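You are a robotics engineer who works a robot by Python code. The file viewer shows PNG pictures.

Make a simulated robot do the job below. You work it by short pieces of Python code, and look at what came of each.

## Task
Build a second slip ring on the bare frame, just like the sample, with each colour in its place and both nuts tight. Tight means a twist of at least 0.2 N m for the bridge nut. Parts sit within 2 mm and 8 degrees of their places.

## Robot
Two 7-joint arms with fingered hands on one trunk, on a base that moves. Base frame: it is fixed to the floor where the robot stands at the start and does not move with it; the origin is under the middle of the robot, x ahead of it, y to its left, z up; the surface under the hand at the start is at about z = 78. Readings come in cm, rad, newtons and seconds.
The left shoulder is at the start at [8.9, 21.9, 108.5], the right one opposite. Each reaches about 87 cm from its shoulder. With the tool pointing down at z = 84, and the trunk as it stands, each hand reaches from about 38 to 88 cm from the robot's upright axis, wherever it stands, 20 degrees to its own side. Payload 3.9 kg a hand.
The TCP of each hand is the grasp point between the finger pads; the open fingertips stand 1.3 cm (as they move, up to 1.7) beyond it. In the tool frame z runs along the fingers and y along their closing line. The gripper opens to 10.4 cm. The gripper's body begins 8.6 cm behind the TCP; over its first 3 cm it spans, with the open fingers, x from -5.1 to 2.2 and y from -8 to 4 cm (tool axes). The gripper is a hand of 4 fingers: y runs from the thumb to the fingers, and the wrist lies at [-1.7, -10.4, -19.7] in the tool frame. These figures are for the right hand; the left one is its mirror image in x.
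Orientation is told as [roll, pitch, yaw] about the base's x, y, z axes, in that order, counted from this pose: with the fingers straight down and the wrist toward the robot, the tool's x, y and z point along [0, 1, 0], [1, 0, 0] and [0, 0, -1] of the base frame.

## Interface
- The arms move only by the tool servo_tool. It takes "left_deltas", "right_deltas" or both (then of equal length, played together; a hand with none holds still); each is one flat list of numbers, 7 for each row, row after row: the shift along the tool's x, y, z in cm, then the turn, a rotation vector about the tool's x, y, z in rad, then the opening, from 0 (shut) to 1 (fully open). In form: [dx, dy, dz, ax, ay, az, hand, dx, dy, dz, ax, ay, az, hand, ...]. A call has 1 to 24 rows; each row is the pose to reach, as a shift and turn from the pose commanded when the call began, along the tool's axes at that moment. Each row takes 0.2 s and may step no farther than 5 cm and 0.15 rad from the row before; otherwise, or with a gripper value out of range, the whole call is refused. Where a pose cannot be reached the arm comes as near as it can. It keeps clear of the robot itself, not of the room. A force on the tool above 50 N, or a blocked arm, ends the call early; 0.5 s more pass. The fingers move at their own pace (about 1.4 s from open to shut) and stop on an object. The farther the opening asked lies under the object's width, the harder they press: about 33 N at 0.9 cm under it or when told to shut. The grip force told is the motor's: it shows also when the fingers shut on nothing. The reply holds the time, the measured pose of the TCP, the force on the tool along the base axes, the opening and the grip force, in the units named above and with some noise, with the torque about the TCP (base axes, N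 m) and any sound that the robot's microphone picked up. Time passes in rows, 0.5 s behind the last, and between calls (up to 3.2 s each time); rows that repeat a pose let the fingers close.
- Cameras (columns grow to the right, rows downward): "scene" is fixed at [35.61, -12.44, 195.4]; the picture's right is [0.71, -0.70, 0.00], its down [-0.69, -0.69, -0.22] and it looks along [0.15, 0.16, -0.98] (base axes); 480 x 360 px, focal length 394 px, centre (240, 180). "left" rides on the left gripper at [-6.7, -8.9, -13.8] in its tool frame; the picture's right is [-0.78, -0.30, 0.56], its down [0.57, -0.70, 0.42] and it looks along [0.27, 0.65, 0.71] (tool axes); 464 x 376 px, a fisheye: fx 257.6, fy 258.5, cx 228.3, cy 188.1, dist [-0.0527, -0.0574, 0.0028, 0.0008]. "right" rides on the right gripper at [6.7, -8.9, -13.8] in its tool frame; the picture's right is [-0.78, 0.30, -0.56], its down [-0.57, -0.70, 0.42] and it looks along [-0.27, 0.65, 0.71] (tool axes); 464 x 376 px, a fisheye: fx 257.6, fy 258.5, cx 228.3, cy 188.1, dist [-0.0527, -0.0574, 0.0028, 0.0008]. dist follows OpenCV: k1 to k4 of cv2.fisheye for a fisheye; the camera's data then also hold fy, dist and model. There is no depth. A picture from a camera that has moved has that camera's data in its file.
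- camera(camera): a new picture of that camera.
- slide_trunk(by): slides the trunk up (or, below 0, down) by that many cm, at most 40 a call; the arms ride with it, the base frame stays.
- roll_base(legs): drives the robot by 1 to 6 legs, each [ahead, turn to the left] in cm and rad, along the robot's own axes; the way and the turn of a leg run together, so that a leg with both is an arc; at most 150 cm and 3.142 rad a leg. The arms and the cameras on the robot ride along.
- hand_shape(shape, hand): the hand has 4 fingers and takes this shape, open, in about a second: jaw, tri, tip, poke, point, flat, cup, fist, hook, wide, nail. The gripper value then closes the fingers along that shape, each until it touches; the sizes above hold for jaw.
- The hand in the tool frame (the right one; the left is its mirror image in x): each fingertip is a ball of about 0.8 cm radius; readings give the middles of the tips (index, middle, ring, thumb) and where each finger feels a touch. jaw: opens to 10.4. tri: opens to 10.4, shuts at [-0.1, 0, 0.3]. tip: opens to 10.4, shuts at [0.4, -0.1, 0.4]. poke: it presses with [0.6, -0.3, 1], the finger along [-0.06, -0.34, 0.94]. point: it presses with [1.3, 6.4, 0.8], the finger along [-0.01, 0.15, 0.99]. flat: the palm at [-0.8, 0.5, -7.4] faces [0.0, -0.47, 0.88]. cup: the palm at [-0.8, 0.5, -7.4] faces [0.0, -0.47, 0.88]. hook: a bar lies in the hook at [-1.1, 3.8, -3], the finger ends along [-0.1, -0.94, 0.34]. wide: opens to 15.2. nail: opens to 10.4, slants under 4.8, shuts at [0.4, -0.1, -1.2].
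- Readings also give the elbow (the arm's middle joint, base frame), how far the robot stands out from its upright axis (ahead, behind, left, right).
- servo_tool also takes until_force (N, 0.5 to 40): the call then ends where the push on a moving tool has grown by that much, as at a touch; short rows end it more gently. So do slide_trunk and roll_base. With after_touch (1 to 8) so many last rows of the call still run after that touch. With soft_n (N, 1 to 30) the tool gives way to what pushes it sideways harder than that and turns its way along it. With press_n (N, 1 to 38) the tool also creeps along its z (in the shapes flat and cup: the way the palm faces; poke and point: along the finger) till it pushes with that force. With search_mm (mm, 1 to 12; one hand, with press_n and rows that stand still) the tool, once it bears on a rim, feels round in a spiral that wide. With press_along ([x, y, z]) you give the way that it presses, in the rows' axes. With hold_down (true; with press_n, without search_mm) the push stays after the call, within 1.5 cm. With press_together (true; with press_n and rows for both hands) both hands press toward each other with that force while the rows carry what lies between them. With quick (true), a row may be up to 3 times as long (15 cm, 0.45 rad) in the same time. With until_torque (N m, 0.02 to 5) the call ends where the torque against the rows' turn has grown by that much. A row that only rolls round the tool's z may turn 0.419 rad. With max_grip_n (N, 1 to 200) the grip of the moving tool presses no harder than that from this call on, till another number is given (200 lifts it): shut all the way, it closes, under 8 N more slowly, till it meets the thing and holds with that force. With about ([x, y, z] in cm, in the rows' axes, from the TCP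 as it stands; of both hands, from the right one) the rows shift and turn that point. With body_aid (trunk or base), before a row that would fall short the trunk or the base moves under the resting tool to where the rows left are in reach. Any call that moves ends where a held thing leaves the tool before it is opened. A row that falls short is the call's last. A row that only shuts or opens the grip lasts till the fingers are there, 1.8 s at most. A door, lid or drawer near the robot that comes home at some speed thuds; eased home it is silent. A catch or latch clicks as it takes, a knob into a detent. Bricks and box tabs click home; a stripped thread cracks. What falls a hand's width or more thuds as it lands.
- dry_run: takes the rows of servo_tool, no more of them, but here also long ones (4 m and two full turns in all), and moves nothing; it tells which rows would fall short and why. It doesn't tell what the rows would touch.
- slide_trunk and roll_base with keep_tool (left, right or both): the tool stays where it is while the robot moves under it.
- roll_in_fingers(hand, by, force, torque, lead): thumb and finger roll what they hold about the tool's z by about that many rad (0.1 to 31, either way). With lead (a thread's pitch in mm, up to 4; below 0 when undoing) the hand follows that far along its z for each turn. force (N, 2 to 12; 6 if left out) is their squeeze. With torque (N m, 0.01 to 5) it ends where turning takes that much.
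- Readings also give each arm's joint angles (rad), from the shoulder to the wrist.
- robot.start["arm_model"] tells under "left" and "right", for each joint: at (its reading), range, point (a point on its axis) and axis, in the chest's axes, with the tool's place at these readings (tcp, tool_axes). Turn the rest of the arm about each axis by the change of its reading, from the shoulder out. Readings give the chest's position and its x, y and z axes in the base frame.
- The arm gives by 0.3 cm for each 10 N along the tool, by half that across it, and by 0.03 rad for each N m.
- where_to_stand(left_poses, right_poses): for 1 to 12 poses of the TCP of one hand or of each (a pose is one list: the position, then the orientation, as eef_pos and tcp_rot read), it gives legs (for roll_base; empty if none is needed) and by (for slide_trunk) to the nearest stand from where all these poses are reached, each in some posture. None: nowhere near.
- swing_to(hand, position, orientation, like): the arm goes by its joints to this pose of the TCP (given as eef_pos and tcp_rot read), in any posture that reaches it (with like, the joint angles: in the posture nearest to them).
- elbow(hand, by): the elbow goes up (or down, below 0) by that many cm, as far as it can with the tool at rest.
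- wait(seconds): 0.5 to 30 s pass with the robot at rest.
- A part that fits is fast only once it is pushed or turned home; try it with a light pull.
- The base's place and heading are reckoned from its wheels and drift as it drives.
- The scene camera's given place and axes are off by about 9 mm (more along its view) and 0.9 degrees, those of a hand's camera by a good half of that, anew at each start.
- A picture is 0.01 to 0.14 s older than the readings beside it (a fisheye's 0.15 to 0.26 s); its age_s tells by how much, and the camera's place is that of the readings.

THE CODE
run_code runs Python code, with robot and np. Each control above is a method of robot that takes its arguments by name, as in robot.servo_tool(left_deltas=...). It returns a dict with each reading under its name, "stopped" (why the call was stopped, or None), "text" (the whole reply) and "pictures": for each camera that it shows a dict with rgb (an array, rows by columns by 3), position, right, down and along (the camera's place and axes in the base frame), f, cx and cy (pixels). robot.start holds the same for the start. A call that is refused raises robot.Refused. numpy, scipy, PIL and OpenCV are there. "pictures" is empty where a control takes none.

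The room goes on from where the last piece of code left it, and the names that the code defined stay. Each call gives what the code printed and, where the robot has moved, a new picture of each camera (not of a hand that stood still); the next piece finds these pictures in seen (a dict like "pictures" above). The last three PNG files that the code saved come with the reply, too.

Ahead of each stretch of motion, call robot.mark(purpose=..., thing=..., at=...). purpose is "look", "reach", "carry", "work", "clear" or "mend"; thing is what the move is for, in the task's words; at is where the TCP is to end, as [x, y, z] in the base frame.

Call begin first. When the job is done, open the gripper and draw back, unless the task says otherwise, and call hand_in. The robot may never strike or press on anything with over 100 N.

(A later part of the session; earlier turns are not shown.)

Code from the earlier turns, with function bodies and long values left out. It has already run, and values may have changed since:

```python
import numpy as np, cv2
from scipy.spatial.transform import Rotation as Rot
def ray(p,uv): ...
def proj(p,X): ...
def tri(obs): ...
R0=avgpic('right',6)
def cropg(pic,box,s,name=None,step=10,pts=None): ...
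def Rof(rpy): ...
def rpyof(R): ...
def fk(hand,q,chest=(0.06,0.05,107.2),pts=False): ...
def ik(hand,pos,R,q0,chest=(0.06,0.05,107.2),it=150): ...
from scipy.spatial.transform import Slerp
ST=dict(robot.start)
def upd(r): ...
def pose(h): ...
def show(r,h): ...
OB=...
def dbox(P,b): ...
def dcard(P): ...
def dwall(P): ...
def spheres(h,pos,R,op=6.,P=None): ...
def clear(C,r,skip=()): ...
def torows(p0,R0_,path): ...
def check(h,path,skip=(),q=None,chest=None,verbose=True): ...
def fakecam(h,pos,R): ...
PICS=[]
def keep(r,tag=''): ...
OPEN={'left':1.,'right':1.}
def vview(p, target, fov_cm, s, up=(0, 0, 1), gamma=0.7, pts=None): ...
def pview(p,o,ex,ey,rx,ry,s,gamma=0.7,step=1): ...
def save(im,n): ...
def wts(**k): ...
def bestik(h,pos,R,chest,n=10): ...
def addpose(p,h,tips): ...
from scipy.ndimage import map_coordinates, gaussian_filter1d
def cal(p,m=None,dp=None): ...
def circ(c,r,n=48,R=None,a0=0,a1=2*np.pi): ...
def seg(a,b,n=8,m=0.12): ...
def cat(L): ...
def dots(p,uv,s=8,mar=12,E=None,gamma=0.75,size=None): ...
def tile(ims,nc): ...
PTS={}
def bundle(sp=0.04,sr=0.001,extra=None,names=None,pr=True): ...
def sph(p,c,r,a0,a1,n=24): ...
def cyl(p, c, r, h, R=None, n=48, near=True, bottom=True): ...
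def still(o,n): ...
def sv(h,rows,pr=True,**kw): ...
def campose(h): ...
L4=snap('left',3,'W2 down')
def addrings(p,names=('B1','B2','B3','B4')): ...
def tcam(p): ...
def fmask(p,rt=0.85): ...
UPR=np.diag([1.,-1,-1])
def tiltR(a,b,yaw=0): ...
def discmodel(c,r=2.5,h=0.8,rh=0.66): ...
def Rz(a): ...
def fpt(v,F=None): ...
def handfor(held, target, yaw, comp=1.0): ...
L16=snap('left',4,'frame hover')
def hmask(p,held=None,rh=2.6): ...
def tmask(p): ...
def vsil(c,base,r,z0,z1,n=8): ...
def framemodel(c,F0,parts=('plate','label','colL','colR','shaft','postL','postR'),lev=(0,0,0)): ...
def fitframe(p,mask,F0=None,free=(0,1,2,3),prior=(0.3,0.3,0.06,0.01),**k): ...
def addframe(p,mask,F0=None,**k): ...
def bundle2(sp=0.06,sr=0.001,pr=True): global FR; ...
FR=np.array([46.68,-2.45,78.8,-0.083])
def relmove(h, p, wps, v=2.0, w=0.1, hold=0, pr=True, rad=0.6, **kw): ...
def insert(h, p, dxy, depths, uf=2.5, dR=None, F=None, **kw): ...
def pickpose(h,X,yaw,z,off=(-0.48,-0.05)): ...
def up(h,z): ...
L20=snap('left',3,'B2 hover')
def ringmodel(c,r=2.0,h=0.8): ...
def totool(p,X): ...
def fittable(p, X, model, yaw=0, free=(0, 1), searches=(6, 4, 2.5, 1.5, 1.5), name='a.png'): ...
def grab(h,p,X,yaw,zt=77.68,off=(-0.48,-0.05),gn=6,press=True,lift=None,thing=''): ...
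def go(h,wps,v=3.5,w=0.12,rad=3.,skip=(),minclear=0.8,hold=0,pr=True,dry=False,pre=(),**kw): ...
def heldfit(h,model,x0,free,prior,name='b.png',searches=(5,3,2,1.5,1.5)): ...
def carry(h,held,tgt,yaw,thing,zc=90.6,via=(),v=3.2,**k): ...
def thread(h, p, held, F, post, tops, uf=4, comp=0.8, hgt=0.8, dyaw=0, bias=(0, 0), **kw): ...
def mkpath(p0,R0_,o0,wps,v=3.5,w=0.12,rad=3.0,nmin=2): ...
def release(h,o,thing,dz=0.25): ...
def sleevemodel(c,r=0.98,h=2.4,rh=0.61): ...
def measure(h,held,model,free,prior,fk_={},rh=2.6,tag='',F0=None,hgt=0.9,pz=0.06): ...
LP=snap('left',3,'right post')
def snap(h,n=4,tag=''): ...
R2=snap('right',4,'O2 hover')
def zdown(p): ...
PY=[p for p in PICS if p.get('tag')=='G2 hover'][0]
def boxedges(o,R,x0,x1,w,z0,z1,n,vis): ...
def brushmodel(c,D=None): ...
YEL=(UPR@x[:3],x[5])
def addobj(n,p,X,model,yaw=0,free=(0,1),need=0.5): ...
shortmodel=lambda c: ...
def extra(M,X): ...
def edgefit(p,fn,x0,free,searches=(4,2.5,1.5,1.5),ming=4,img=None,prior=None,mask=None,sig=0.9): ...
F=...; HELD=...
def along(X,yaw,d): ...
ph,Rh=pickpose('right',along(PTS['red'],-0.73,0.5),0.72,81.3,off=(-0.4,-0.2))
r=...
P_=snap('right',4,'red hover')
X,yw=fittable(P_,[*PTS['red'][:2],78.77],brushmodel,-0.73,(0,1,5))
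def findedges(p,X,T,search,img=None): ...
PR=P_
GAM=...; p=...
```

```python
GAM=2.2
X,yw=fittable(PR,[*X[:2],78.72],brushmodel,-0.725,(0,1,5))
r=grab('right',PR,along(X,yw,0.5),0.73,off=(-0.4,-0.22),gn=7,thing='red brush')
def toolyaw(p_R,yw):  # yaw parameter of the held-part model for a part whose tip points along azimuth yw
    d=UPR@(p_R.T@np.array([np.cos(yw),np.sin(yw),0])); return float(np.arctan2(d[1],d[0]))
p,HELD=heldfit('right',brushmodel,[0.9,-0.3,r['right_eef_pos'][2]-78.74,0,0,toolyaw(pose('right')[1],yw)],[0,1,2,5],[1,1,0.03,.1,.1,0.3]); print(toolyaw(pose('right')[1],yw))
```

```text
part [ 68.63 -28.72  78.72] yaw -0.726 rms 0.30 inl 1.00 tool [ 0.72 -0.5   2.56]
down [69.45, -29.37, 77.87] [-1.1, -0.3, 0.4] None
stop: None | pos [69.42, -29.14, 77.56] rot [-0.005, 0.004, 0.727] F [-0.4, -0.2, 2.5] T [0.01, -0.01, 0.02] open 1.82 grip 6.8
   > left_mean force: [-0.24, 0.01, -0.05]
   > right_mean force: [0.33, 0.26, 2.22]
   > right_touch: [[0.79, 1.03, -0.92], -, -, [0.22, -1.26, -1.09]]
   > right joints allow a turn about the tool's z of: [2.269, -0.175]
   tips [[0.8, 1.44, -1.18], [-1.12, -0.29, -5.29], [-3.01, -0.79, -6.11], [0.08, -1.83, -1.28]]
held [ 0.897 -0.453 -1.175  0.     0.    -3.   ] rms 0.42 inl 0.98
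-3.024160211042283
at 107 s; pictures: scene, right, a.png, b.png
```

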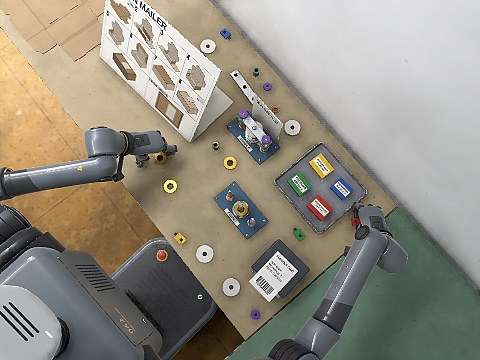

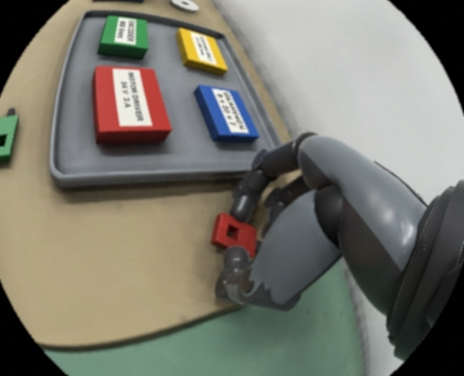

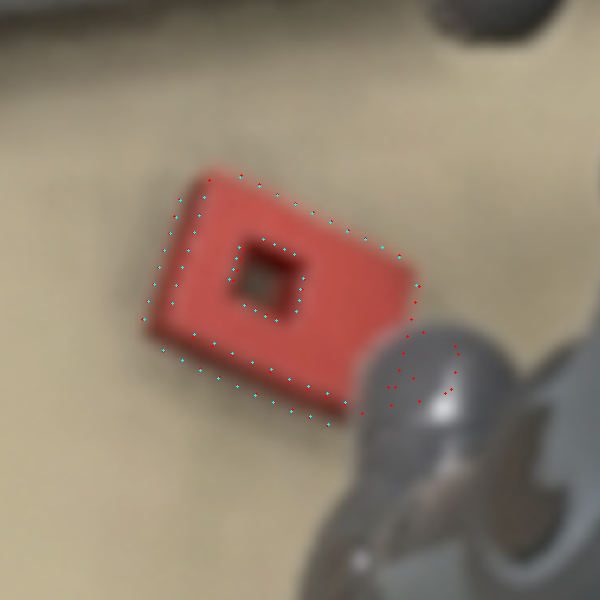

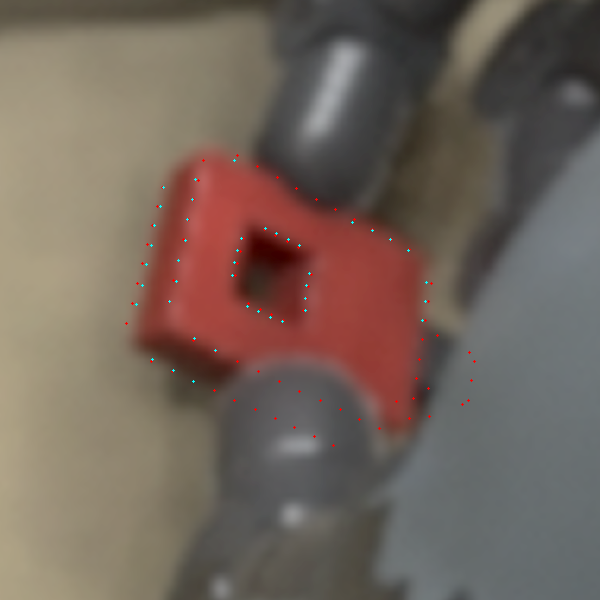

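```python
print([(k,p['cam'],p.get('tag'),p['pos'].round(1).tolist()) for k,p in enumerate(PICS) if p['cam']=='right'])
RP=[p for p in PICS if p['cam']=='right']
PH=RP[-1]; PT=RP[-3]; PM=RP[-4]; POh=RP[-5]
rk=dict(lev=(0,2.2,2.4),parts=('plate','label','colL','shaft','postL','postR'))
for p in (PM,PT):
    m=hmask(p,np.array([0.3,-0.3,-1.1,0,0,0,0.8]),1.1)
    F,i=addframe(p,m,**rk); F2,j=fitframe(p,m,F,prior=(1,1,1,0.01),**rk); print(F.round(2),F2.round(2),j['rms'],j['inl'],j['sd'].round(3))
addframe(R0,hmask(R0),parts=('plate','label','colL','colR','postR','shaft'))
addrings(PM,('B1','B3','B4')); addrings(PT,('B1','B3','B4'))
c=tcam(POh); x,i=edgefit(c,shortmodel(c),[0.3,-0.3,-1.1,0,0],[0,1,2],mask=tmask(POh)); print('O2 free',x.round(2),i['sd']); uvO=proj(c,x[:3])[0]
c=tcam(PH); x,i=edgefit(c,brushmodel(c),HELD,[0,1,2,5],mask=tmask(PH)); print('red free',x.round(2),i['sd']); uvR=proj(c,x[:3])[0]
_ex2=extra
def extra(M,X):
    def tp(p,v):
        q=dict(p); q['pos']=np.zeros(3); q['R']=np.eye(3); return proj(cal(q,M['right']),v)[0]
    dR=tp(PH,[0.8,-0.16,-1.15])-uvR; a=tp(PH,[0.9,-0.174,-1.15])-tp(PH,[0.8,-0.16,-1.15]); a/=np.linalg.norm(a)
    return np.r_[_ex2(M,X),(tp(POh,[0.42,-0.15,-1.1])-uvO)/1.0,[(dR@[a[1],-a[0]])/1.0]]
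bundle2()
```

```text
[(1, 'right', None, [55.0, -25.7, 115.4]), (31, 'right', 'high', [55.0, -25.5, 128.4]), (32, 'right', 'O2 hover', [64.5, -29.1, 81.4]), (33, 'right', 'held', [64.1, -28.9, 77.5]), (34, 'right', 'held', [64.1, -28.9, 77.5]), (35, 'right', '', [47.3, 2.4, 88.4]), (36, 'right', '', [47.3, 2.3, 85.4]), (37, 'right', 'red hover', [69.5, -29.0, 81.3]), (38, 'right', 'held', [69.5, -29.3, 77.7])]
[46.56 -2.25 78.76 -0.08] [46.56 -2.25 78.75 -0.08] 0.2835124380664486 0.9503105590062112 [0.022 0.017 0.059 0.003]
[46.49 -2.4  78.72 -0.08] [46.49 -2.4  78.71 -0.08] 0.26740889391889566 0.9791666666666666 [0.023 0.016 0.053 0.003]
O2 free [ 0.08  0.12 -0.52  0.    0.  ] [0.1134333  0.18017575 0.24718671]
red free [ 0.76 -0.27 -0.89  0.    0.   -2.98] [0.07261685 0.110774   0.1594764  0.02238382]
cost 287.0 n 1271
L [-0.3799 -0.0617 -0.6757 -0.0076  0.0065  0.0071] [0.0644 0.0595 0.0524 0.0012 0.0017 0.001 ]
R [ 0.3726 -0.3545 -0.2739  0.01   -0.0001 -0.0084] [0.0697 0.063  0.0569 0.0015 0.0014 0.0011]
FR [46.699 -2.298 78.869 -0.08 ] [0.058 0.055 0.05  0.002]
dpose rms [0.045  0.0561 0.0551 0.0004 0.0003 0.0004]
{'B1': [54.45, 10.34, 78.69], 'B2': [45.52, 13.65, 78.69], 'B3': [36.44, 17.62, 78.67], 'B4': [40.13, 26.42, 78.7], 'sNR': [61.42, 4.48, 79.06], 'sNL': [62.67, 18.6, 79.03], 'fFL': [50.67, 4.5, 78.85], 'fNL': [43.99, 5.09, 78.88], 'G1': [54.88, 17.14, 80.32], 'cardc': [50.08, 23.46, 78.43], 'nutL': [65.84, 16.32, 88.26], 'nutR': [65.04, 6.24, 88.28], 'br1': [76.02, 30.04, 78.8], 'br2': [75.23, 25.07, 78.81], 'br3': [74.49, 20.21, 78.66], 'colL': [47.14, 2.72, 78.99], 'signTR': [69.63, 4.86, 94.16], 'O2': [63.96, -28.52, 78.78], 'green': [53.89, -20.09, 78.77], 'red': [68.84, -28.53, 78.77], 'W3': [76.27, 4.99, 78.76], 'W4': [30.09, -4.21, 78.7], 'W5': [29.06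, -16.38, 78.76]}
at 107 s; pictures: none, as the robot has not moved
```

```python
def handyaw(held,az):
    d=Rof([0,0,0])@tiltR(0,0,held[5])[:,0]; return float((az-np.arctan2(d[1],d[0])+np.pi)%(2*np.pi)-np.pi)
p,HELD=heldfit('right',brushmodel,[0.85,-0.3,-1.12,0,0,-2.99],[0,1,2,5],[1,1,0.04,.1,.1,0.3])
yh=handyaw(HELD,FR[3]-np.pi/2); print(yh)
r=carry('right',HELD,[0,5,10.95],yh,'red brush',zc=91.3,minclear=0.3)
rk=dict(lev=(0.8,2.2,2.4),parts=('plate','label','shaft','postL','postR'))
P_,HELD,F=measure('right',HELD,brushmodel,[0,1,2,3,4,5],[1,1,0.06,0.1,0.1,0.3],rh=2.0,hgt=0.8,fk_=rk)
```

```text
held [ 0.822 -0.198 -1.115  0.     0.    -2.983] rms 0.36 inl 1.00
-0.23894575625665393
n 19 ikerr 0.00 {'printer': 7.7, 'tray': 1.4, 'wall': 4.9} q [ 0.53  0.33 -1.07  2.   -0.02 -1.84  1.42]
stop: None | pos [46.9, 1.68, 88.58] rot [0.003, 0.0, -0.234] F [-0.4, 0.0, 0.1] T [0.0, 0.0, 0.01] open 1.72 grip 7.0
   > right_touch: [[0.68, 0.87, -1.1], -, -, [0.13, -1.25, -1.1]]
   > right joints allow a turn about the tool's z of: [0.349, -4.712]
held [ 0.801 -0.234 -1.107 -0.022  0.038 -2.952] rms 0.36 inl 0.93 | frame [46.5   -2.371 78.836 -0.08 ] prior [46.69 -2.27 78.86 -0.08] rms 0.32 inl 1.00
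   part top in frame [-0.06  4.94 10.83] bottom [-0.03  4.97 10.03] axis [-0.028 -0.036  0.999] yaw rel -1.533
at 111 s; pictures: scene, right, b.png, a.png
```

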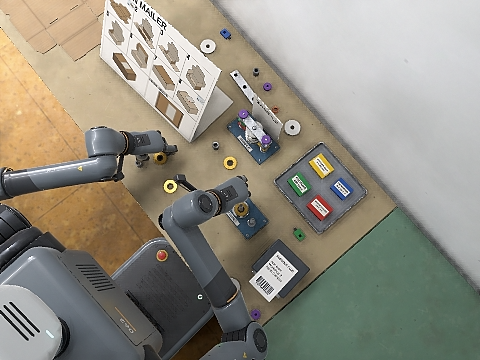

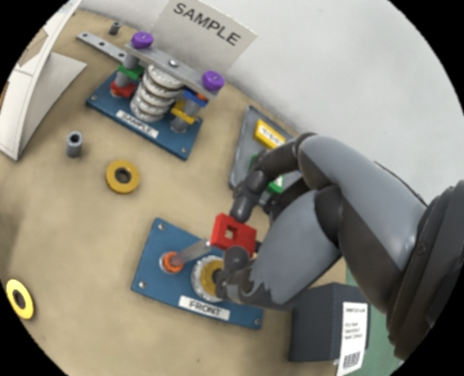

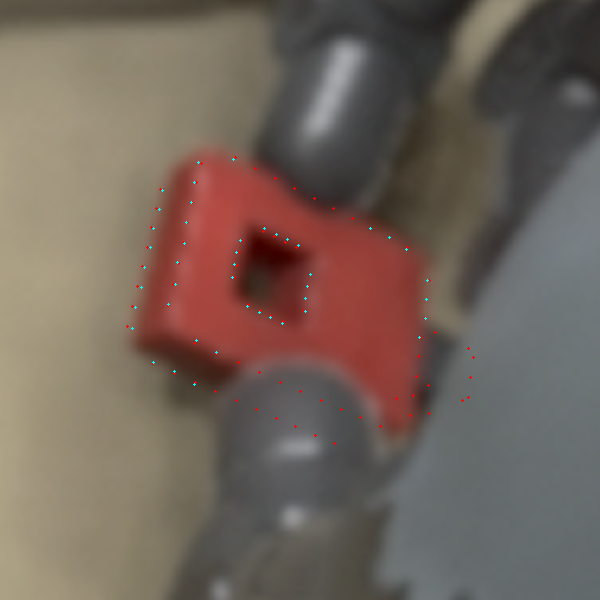

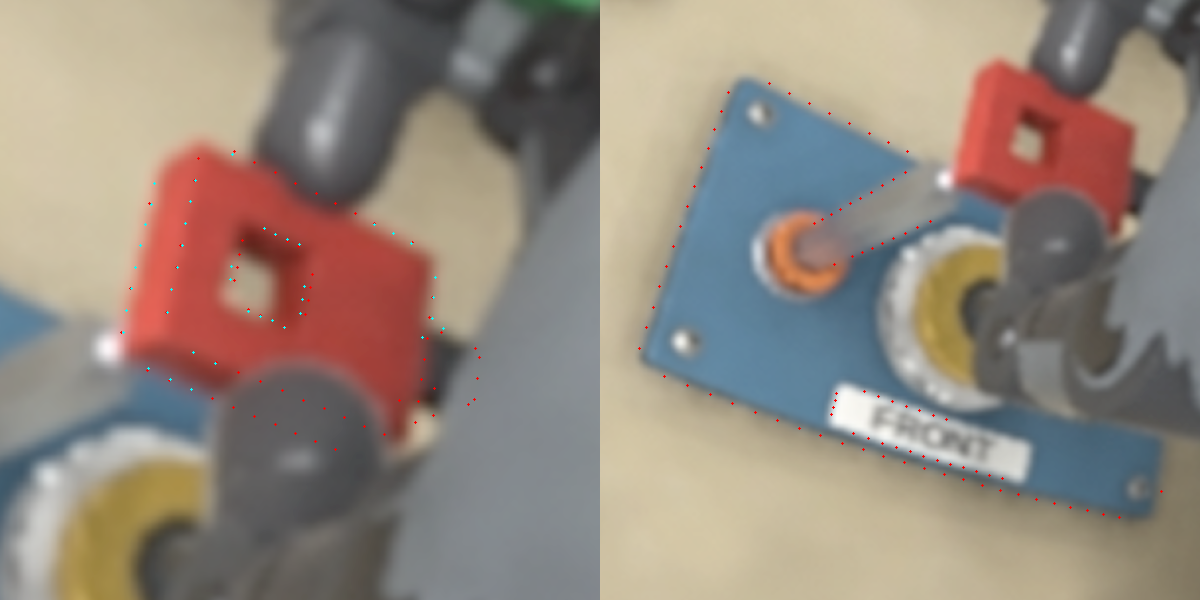

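```python
r=thread('right',P_,HELD,F,5,[10.65,10.4,10.15,9.9,9.5,9.1,8.75,8.5,8.25,8.0,7.7,7.3,7.0],comp=0.5,dyaw=-0.025)
p=snap('right',2); cropg(p,(150,170,310,330),4,'a.png')
```

```text
stop: None | pos [47.01, 1.67, 84.81] rot [-0.018, 0.012, -0.257] F [-0.4, 0.2, 0.2] T [-0.03, 0.02, 0.02] open 1.72 grip 7.0
   > right_touch: [[0.61, 0.9, -1.0], -, -, [0.2, -1.25, -1.16]]
   > right joints allow a turn about the tool's z of: [0.524, -4.712]
   tips [[0.8, 1.44, -1.18], [-1.04, -0.22, -5.8], [-2.98, -0.56, -6.38], [0.08, -1.83, -1.28]]
at 114 s; pictures: scene, right, a.png
```

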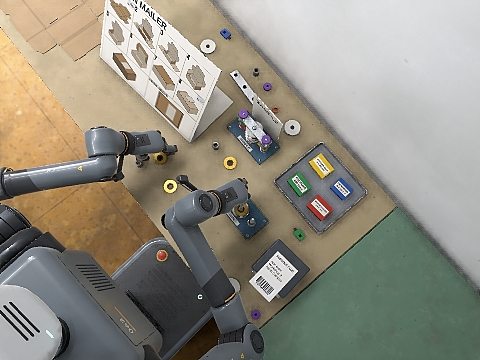

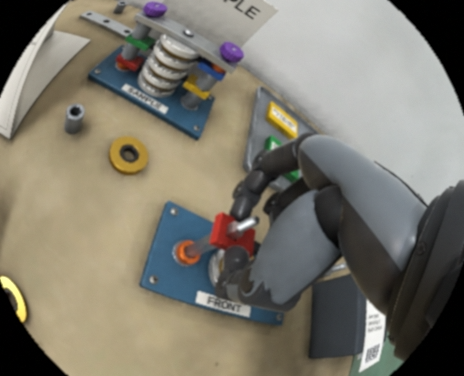

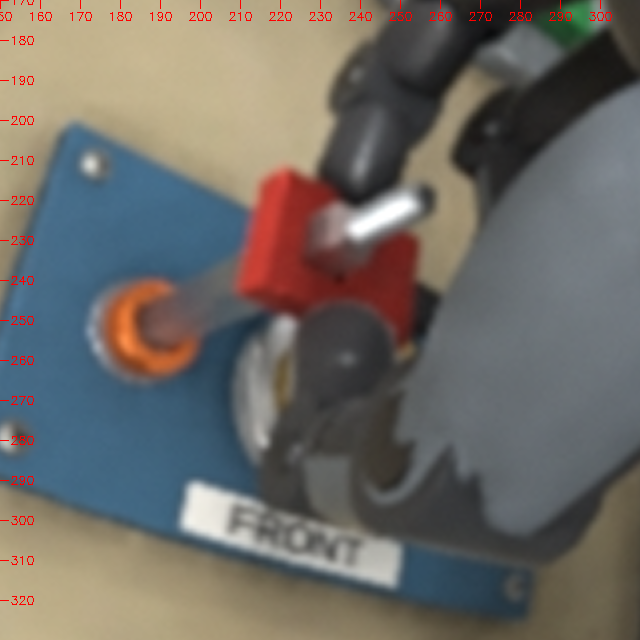

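```python
r=release('right',0.36,'red brush',dz=0.1); show(r,'right')
p=snap('right',3,'red released'); cropg(p,(150,170,310,330),4,'a.png')
cropg(LP,(290,70,464,280),5,'b.png'); cropg(L16,(320,40,464,220),5,'c.png')
```

```text
stop: None | pos [47.02, 1.59, 84.84] rot [-0.018, 0.012, -0.259] F [-0.9, 0.5, 0.4] T [-0.04, -0.02, 0.01] open 2.46 grip 0.2
   > right joints allow a turn about the tool's z of: [0.524, -4.712]
at 115 s; pictures: scene, right, a.png, b.png, c.png
```

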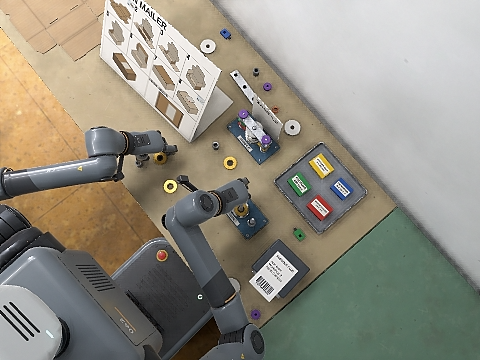

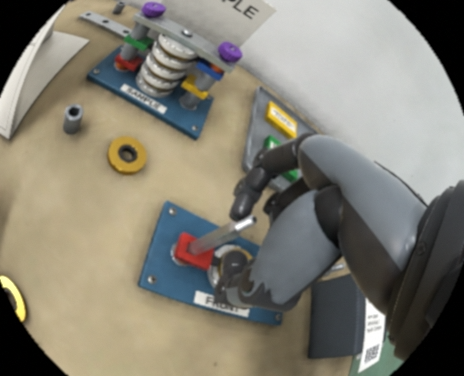

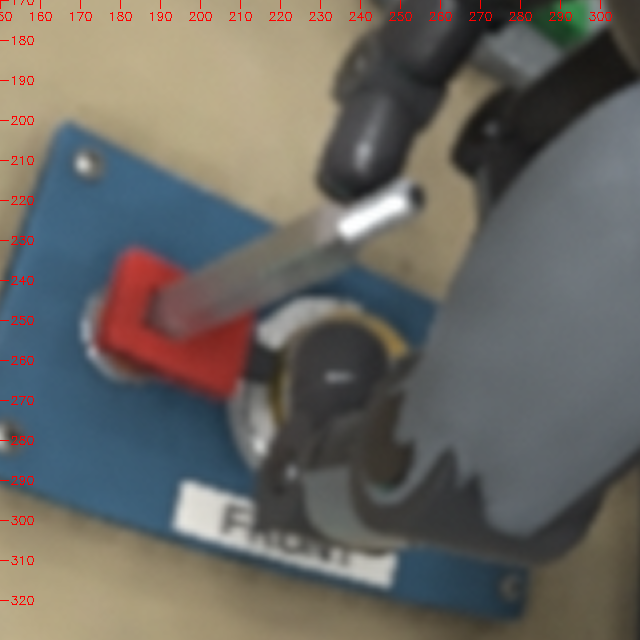

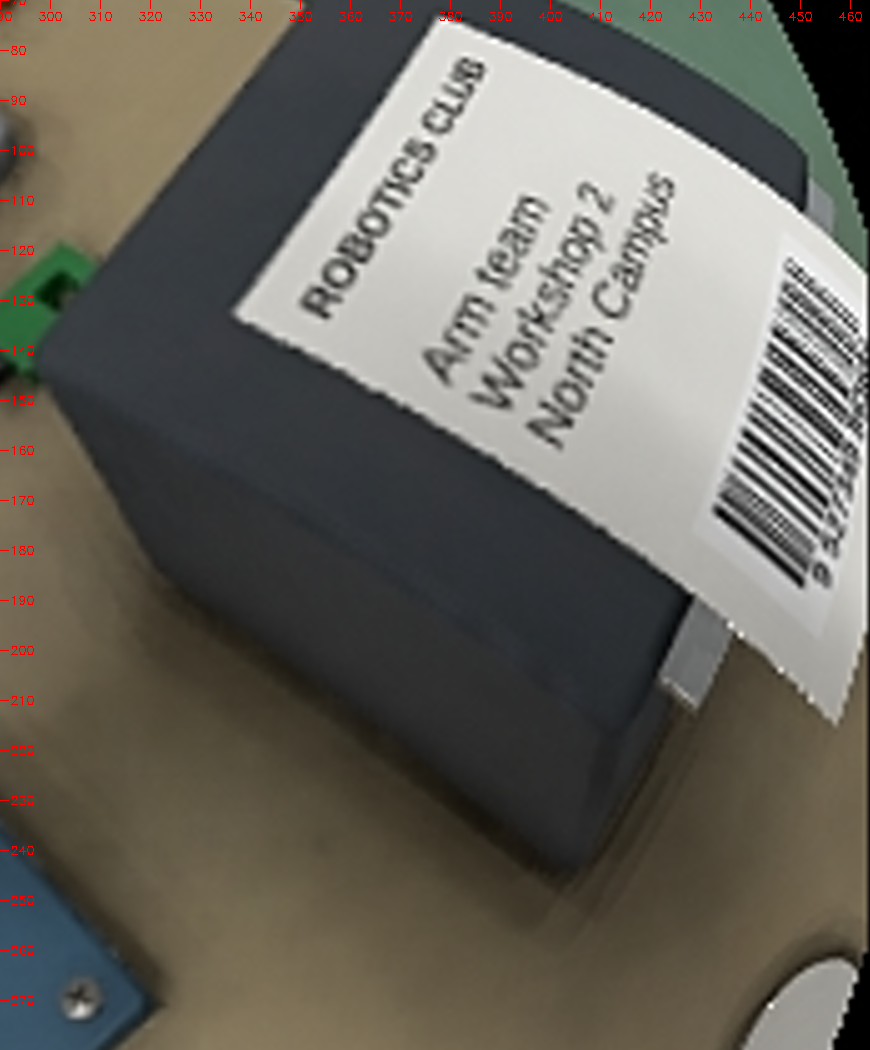

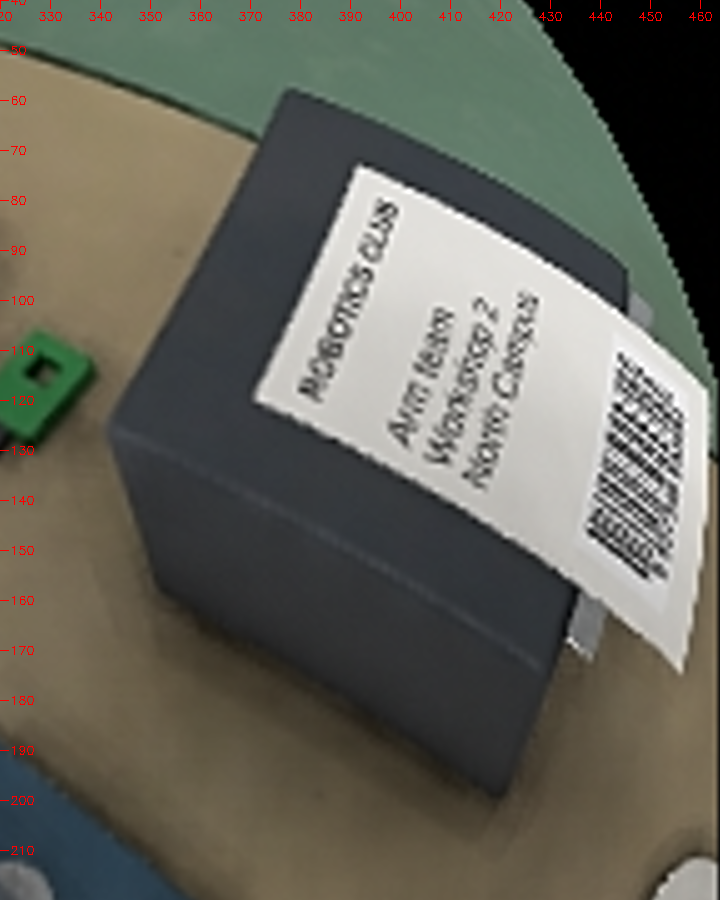

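```python
for a,b in (((457,214.5),(456.3,174.5)),((404,245),(419.5,199.5)),((336.5,132.5),(370.7,120)),((297,141),(341.5,125.5)),((429,212),(438,172))):
    print(tri([(cal(LP),np.array(a)),(cal(L16),np.array(b))]))
OB['printer']=([37,-29.3,77],[48.6,-16.3,85]); OB['label']=([33.5,-26.8,84],[46,-18.3,85.4])
OPEN['right']=0.3
ph,Rh=pickpose('right',PTS['W5'],1.0,81.3,off=(-0.5,-0.1))
wps=[up('right',91.3),([37,-8,90.5],Rof([0,0,0.5]),0.55),(ph+[0,0.5,4],Rh,0.55),(ph,Rh,0.55)]
go('right',wps,rad=1.8,skip=('frame',),v=3.6,dry=True)
check('right',[(ph-[0,0,3.5],Rh,0.55)])
```

```text
(array([ 34.16124228, -17.46499367,  87.42376162]), [array([0. , 0.1]), array([-0., -0.])])
(array([ 37.18721792, -16.05858461,  79.30034361]), [array([-0.4, -1. ]), array([0.4, 0.7])])
(array([ 45.30644519, -18.30469235,  85.53412925]), [array([ 0.1, -0.7]), array([-0. ,  0.5])])
(array([ 47.93102184, -16.31786617,  85.22423996]), [array([ 0.1, -1.4]), array([-0.,  1.])])
(array([ 36.30392949, -16.8097282 ,  86.4082767 ]), [array([-0.3, -1.2]), array([0.3, 0.8])])
n 16 ikerr 3.26 {'printer': 1.4, 'label': 1.3} q [-0.64 -0.38 -0.17  2.49  0.27 -1.71 -1.23]
right hand would fall short: row 9, 10, 11, 12, 13, 14, 15, 16 (row 9: the arm would meet the robot's body; short by 0.7 cm and 0.035 rad; another posture of the arm reaches the last pose; with body_aid the robot looks for a place from which the rows are in reach)
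right fingertips at the last pose, as now bent (base frame): [[30.0, -14.2, 82.5], [30.3, -17.3, 86.8], [31.8, -18.6, 87.5], [28.1, -18.6, 82.6]]
n 1 ikerr 0.00 {'printer': 1.0, 'label': -0.8} q [ 0.09  1.52 -1.2   2.43  0.16 -0.39  0.57]
at 115 s; pictures: scene
```

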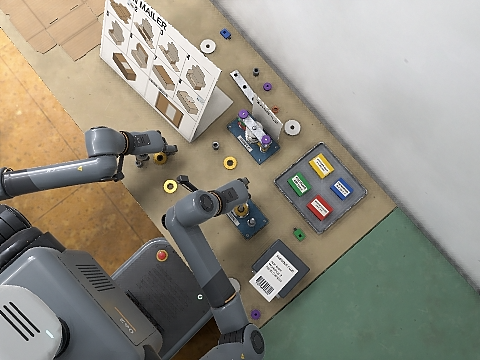

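```python
OB['printer']=([37,-29.3,77],[48.6,-16.0,86.6]); OB['label']=([34.1,-26.8,86.5],[40,-17.4,87.6])
def dr(h,wps,v=3.5,rad=1.8,skip=('frame',)):
    p0,R0_=pose(h); path=mkpath(p0,R0_,OPEN[h],wps,v,0.12,rad); m,me,q=check(h,path,skip,verbose=False)
    sub=path if len(path)<=24 else [path[int(round(i))] for i in np.linspace(0,len(path)-1,24)]
    t=robot.dry_run(**{h+'_deltas':torows(p0,R0_,sub)})['text'].split('\n')[0]
    return len(path),{k:round(float(d),1) for k,d in m.items() if d<4},t[:230]
print(ST['right_joint angles'],ST['right_elbow'])
for nm in ('W4','W5'):
  for yaw in (-0.3,0,0.3,0.6):
    ph,Rh=pickpose('right',PTS[nm],yaw,80.8,off=(-0.5,-0.1))
    wps=[up('right',90.2),([40.5,-1.5,89.3],Rof([0,0,-0.1]),0.5),([31,-5,82.5],Rof([0,0,yaw*0.7]),0.55),(ph+[0,0,0.7],Rh,0.55),(ph,Rh,0.55),(ph-[0,0,3],Rh,0.55)]
    print(nm,yaw,dr('right',wps))
```

```text
[0.469, 0.307, -1.082, 1.915, -0.082, -1.772, 1.426] [22.24, -27.27, 95.62]
W4 -0.3 (11, {}, 'every row is in reach')
W4 0 (11, {}, 'every row is in reach')
W4 0.3 (11, {}, 'every row is in reach')
W4 0.6 (13, {}, 'every row is in reach')
W5 -0.3 (14, {'printer': 1.8, 'label': -0.6}, 'every row is in reach')
W5 0 (14, {'printer': 1.1, 'label': -1.3}, 'every row is in reach')
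W5 0.3 (14, {'printer': 0.7, 'label': -1.5}, "right hand would fall short: row 11, 12 (row 11: the arm would meet the robot's body; short by 3.0 cm and 0.017 rad; another posture of the arm reaches the last pose; with body_aid the robot looks for a place from which the rows a")
W5 0.6 (15, {'printer': 0.2, 'label': -0.1}, 'every row is in reach')
at 115 s; pictures: scene
```

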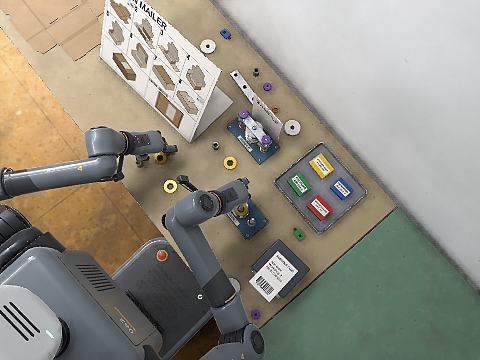

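```python
ph,Rh=pickpose('right',PTS['W4'],0.15,80.8,off=(-0.5,-0.15))
robot.mark(purpose='reach',thing='white disc 2',at=[float(ph[0]),float(ph[1]),77.8])
r=go('right',[up('right',90.6),([40.5,-1.0,89.5],Rof([0,0,-0.1]),0.55),(ph+[1,0.3,2],Rh,0.55),(ph,Rh,0.55)],rad=1.5,skip=('frame',),v=3.3,hold=1)
print(r['right_fingertips'],r['right_elbow'])
P_=snap('right',4,'W4 hover')
X,_=fittable(P_,[*PTS['W4'][:2],78.76],discmodel)
```

```text
n 12 ikerr 0.00 {'printer': 7.1, 'label': 7.7} q [ 0.12  0.81 -1.36  2.39 -0.36 -1.45  1.34]
stop: None | pos [30.28, -4.46, 80.83] rot [0.003, 0.001, 0.143] F [1.3, 0.1, 0.6] T [0.0, 0.01, -0.01] open 5.72 grip 0.0
   > right joints allow a turn about the tool's z of: [1.222, -5.934]
[[1.02, 3.52, -0.51], [-1.09, -0.39, -4.6], [-3.06, -0.65, -5.39], [0.01, -3.75, -0.7]] [11.03, -41.12, 98.47]
part [30.23 -4.22 78.76] yaw 0.000 rms 0.37 inl 0.98 tool [ 0.27 -0.06  2.22]
at 118 s; pictures: scene, right, a.png
```

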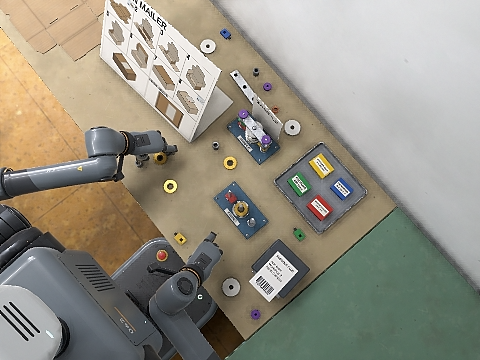

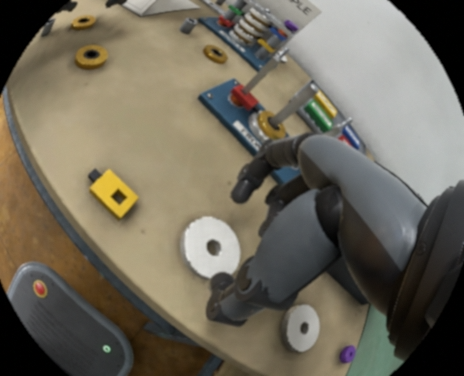

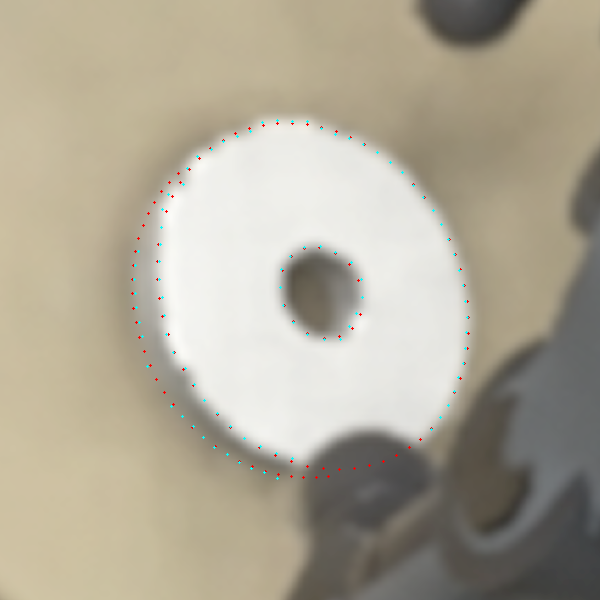

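```python
def grabdisc(h,p,X,yaw,thing,gn=6,off=None):
    t=p['tips']; mid=(t[0]+t[3])/2; s=1 if h=='left' else -1
    off=off or (mid[0]*s+(0.08 if h=='left' else 0),mid[1]+(0.12 if h=='left' else -0.03))
    pg,Rg=pickpose(h,X,yaw,78.55,off); o=OPEN[h]
    robot.mark(purpose='reach',thing=thing,at=[float(pg[0]),float(pg[1]),77.7])
    mid=pg+[0,0,1.2]
    r=relmove(h,p,[(mid,Rg,o),(pg,Rg,o)],v=1.0,pr=False,rad=0.3); print('down',r[h+'_eef_pos'],r[h+'_contact_force'],r.get(h+'_touch'))
    if r.get(h+'_touch') and r[h+'_contact_force'][2]>3: return r
    r=sv(h,still(o,5),press_n=6)
    if r[h+'_eef_pos'][2]>78.65: return r
    rows=[]
    for z in (0.15,0.3,0.42,0.45,0.45,0.45,0.45): rows+=[0,0,z,0,0,0,0]
    return sv(h,rows,max_grip_n=gn)
r=grabdisc('right',P_,X,0.15,'white disc 2')
p,HELD=heldfit('right',discmodel,[0.5,-0.15,r['right_eef_pos'][2]-78.76,0,0],[0,1,2],[1,1,0.05,.1,.1])
```

```text
down [30.46, -4.87, 78.36] [0.2, 0.1, 0.7] None
stop: None | pos [30.49, -4.84, 78.32] rot [-0.004, 0.0, 0.151] F [-0.2, -0.4, 5.8] T [0.01, 0.09, 0.05] open 5.7 grip 0.1
   > left_mean force: [0.24, -0.09, -0.01]
   > right_mean force: [-0.16, -0.76, 5.61]
   > right_touch: [[1.4, 3.31, 0.35], -, -, [0.53, -3.52, 0.35]]
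   > right joints allow a turn about the tool's z of: [1.396, -1.745]
   tips [[1.08, 3.55, -0.62], [-1.09, -0.39, -4.6], [-3.06, -0.65, -5.39], [0.01, -3.75, -0.7]]
stop: None | pos [30.45, -4.87, 77.59] rot [-0.008, 0.002, 0.152] F [0.0, -0.4, 1.6] T [-0.01, 0.0, 0.02] open 4.44 grip 6.3
   > left_mean force: [-0.19, 0.22, -0.08]
   > right_mean force: [0.26, 0.26, 1.8]
   > right_touch: [[0.88, 2.38, -1.09], -, -, [0.21, -2.42, -1.08]]
   > right joints allow a turn about the tool's z of: [1.396, -1.745]
   tips [[0.95, 2.82, -1.17], [-1.15, -0.4, -5.28], [-2.99, -0.7, -6.13], [0.09, -2.99, -1.3]]
held [ 0.722 -0.097 -1.132  0.     0.   ] rms 0.51 inl 0.76
at 122 s; pictures: scene, right, b.png
```

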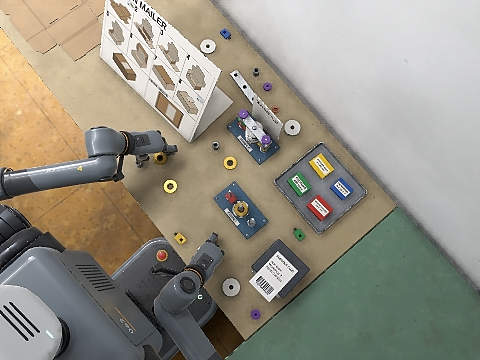

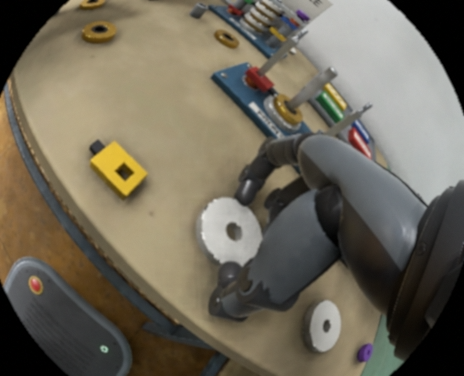

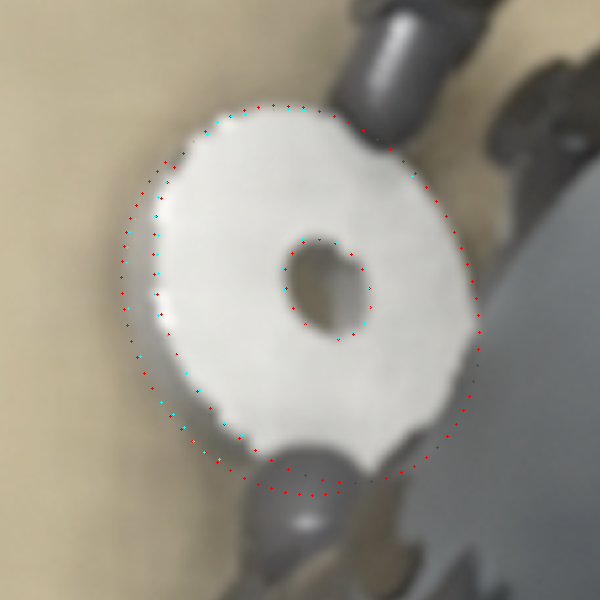

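```python
def carry2(h,held,tgt,yaw,thing,via,v=3.0,rad=1.5,**k):
    p1,R1=handfor(held,fpt(tgt),yaw); p0,R0_=pose(h)
    robot.mark(purpose='carry',thing=thing,at=[float(a) for a in p1-[0,0,3.2]])
    P=[p0]+[np.array(a,float) for a in via]; d=np.cumsum([np.linalg.norm(P[i+1]-P[i]) for i in range(len(via))]); Rm=Slerp([0,1],Rot.from_matrix([R0_,R1]))
    wps=[(P[i+1],Rm(min(1,d[i]/d[-1])).as_matrix(),0) for i in range(len(via))]+[(p1+[0,0,1.3],R1,0),(p1,R1,0)]
    return go(h,wps,v=v,rad=rad,pre=(0.5,1.3,2.2),skip=('frame',),**k)
r=carry2('right',HELD,[0,0,9.95],0.3,'white disc 2',[(35,-4.2,83.5),(41,-3.2,89.3)])
rk=dict(lev=(1.6,2.2,2.4),parts=('plate','label','shaft','postL','postR'))
P_,HELD,F=measure('right',HELD,discmodel,[0,1,2,3,4],[1,1,0.1,0.1,0.1],rh=2.6,hgt=0.8,fk_=rk)
```

```text
n 13 ikerr 0.00 {'printer': 6.9, 'label': 7.9} q [ 0.5   0.74 -1.03  2.22  0.25 -1.38  1.05]
stop: None | pos [47.0, -2.91, 87.87] rot [0.001, -0.004, 0.302] F [0.2, 0.4, 0.5] T [-0.06, 0.01, 0.03] open 4.33 grip 5.8
   > right_touch: [[0.9, 2.28, -1.08], -, -, [0.06, -2.5, -0.45]]
   > right joints allow a turn about the tool's z of: [0.873, -4.189]
held [ 0.794 -0.266 -1.032 -0.08   0.03 ] rms 0.37 inl 0.85 | frame [46.747 -2.172 78.871 -0.08 ] prior [46.71 -2.24 78.85 -0.08] rms 0.26 inl 0.96
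   part top in frame [-0.21  0.03 10.  ] bottom [-0.16  0.08  9.2 ] axis [-0.065 -0.06   0.996] yaw rel 1.955
at 125 s; pictures: scene, right, a.png
```

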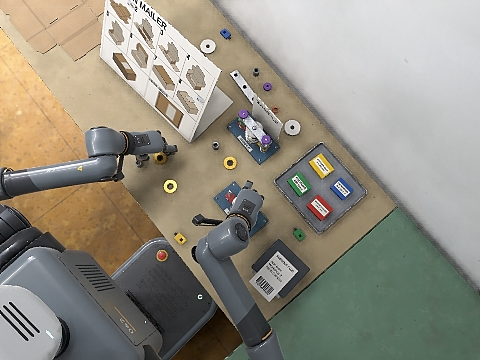

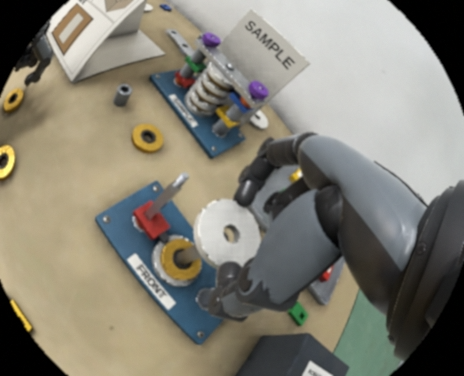

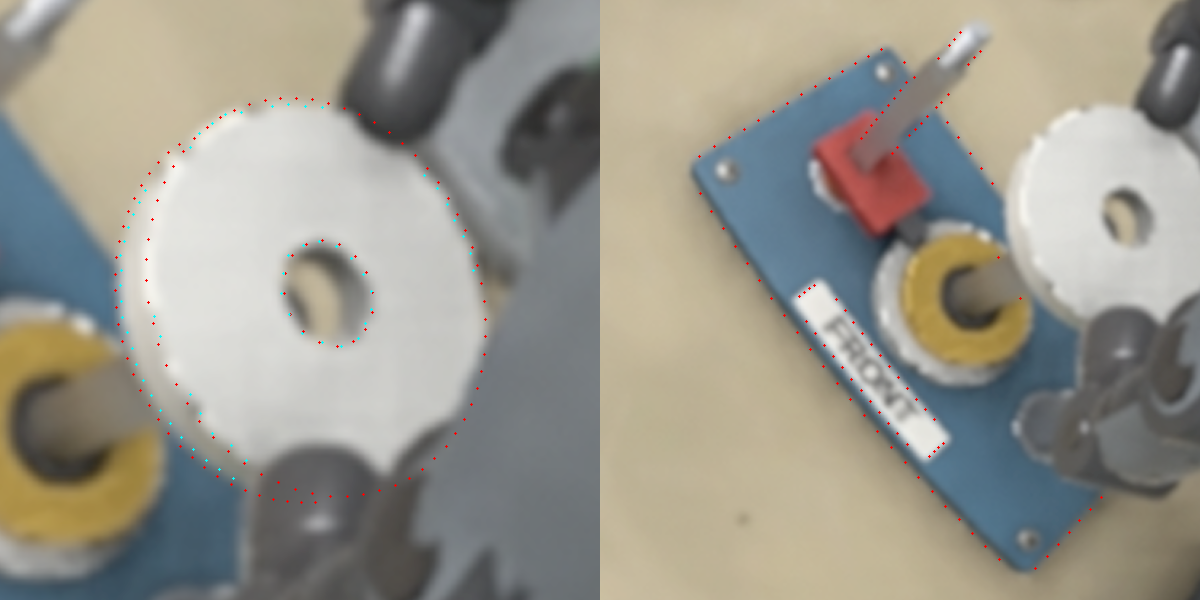

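```python
def refit(p,model,x0,free,prior,F,hgt=0.8):
    c=tcam(p); x,i=edgefit(c,model(c),x0,free,mask=tmask(p),prior=prior)
    Rw=p['R']@tiltR(x[3],x[4]); top=p['pos']+p['R']@x[:3]
    print('refit',x.round(3),'rms %.2f inl %.2f'%(i['rms'],i['inl']),'bottom in frame',((top-Rw[:,2]*hgt-F[:3])@Rz(F[3])).round(2)); return x
HELD=refit(P_,discmodel,[0.7,-0.15,-0.88,-0.08,0.02],[0,1,2,3,4],[1,1,0.07,0.06,0.06],F)
r=thread('right',P_,HELD,F,0,[9.7,9.5,9.3,9.1,8.8,8.4,7.9,7.3,6.8,6.5],comp=0.7)
p=snap('right',2); cropg(p,(150,170,310,330),4,'a.png')
```

```text
refit [ 0.699 -0.131 -0.83  -0.064  0.025] rms 0.38 inl 0.85 bottom in frame [-0.01  0.04  9.  ]
stop: None | pos [46.94, -3.09, 84.38] rot [-0.017, 0.046, 0.3] F [-0.8, -0.3, 0.1] T [-0.01, 0.01, 0.0] open 4.3 grip 6.2
   > right_touch: [[0.92, 2.25, -0.93], -, -, [0.06, -2.44, -0.51]]
   > right joints allow a turn about the tool's z of: [1.222, -4.189]
   tips [[1.06, 2.77, -1.24], [-1.11, -0.28, -5.66], [-2.93, -0.49, -6.43], [0.09, -2.99, -1.3]]
at 127 s; pictures: scene, right, a.png
```

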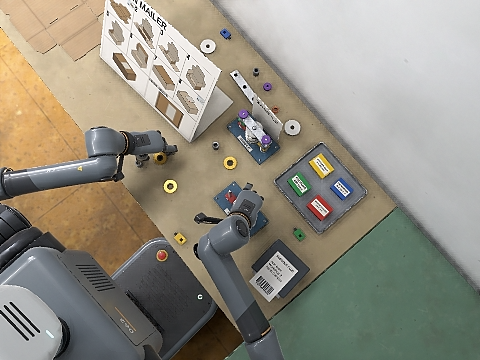

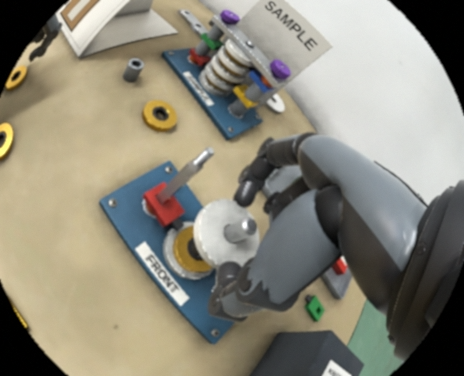

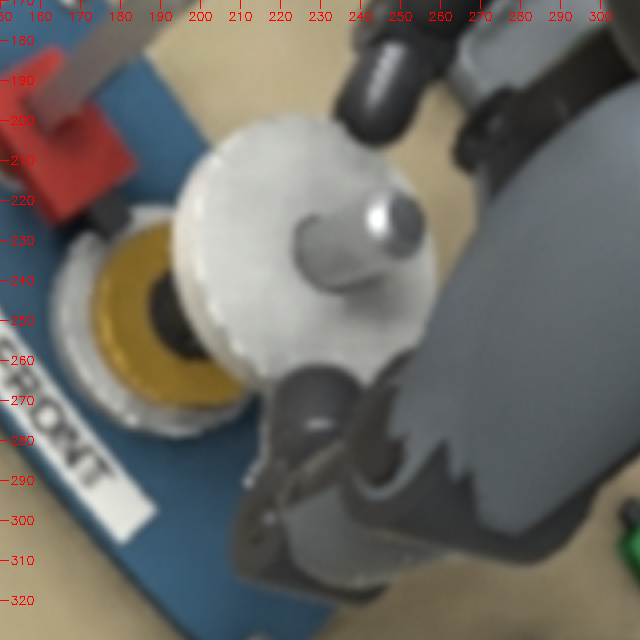

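```python
r=release('right',0.55,'white disc 2',dz=0.15); show(r,'right')
p=snap('right',3,'W4 released'); c=tcam(p)
def onx(c,uv,x):
    d=ray(c,uv); return c['position']+d*((x-c['position'][0])/d[:,0])[:,None]
cropg(p,(170,110,400,340),5,'a.png',pts=proj(c,p['tips']))
print(p['tips'])
```

```text
stop: None | pos [46.95, -2.91, 84.64] rot [-0.017, 0.046, 0.3] F [0.9, -1.0, -0.2] T [-0.01, 0.02, -0.03] open 5.34 grip 0.1
   > right joints allow a turn about the tool's z of: [1.222, -4.189]
[[ 0.96  3.48 -0.8 ]
 [-1.05 -0.22 -5.39]
 [-2.86 -0.48 -6.23]
 [ 0.14 -3.59 -0.92]]
at 128 s; pictures: scene, right, a.png
```

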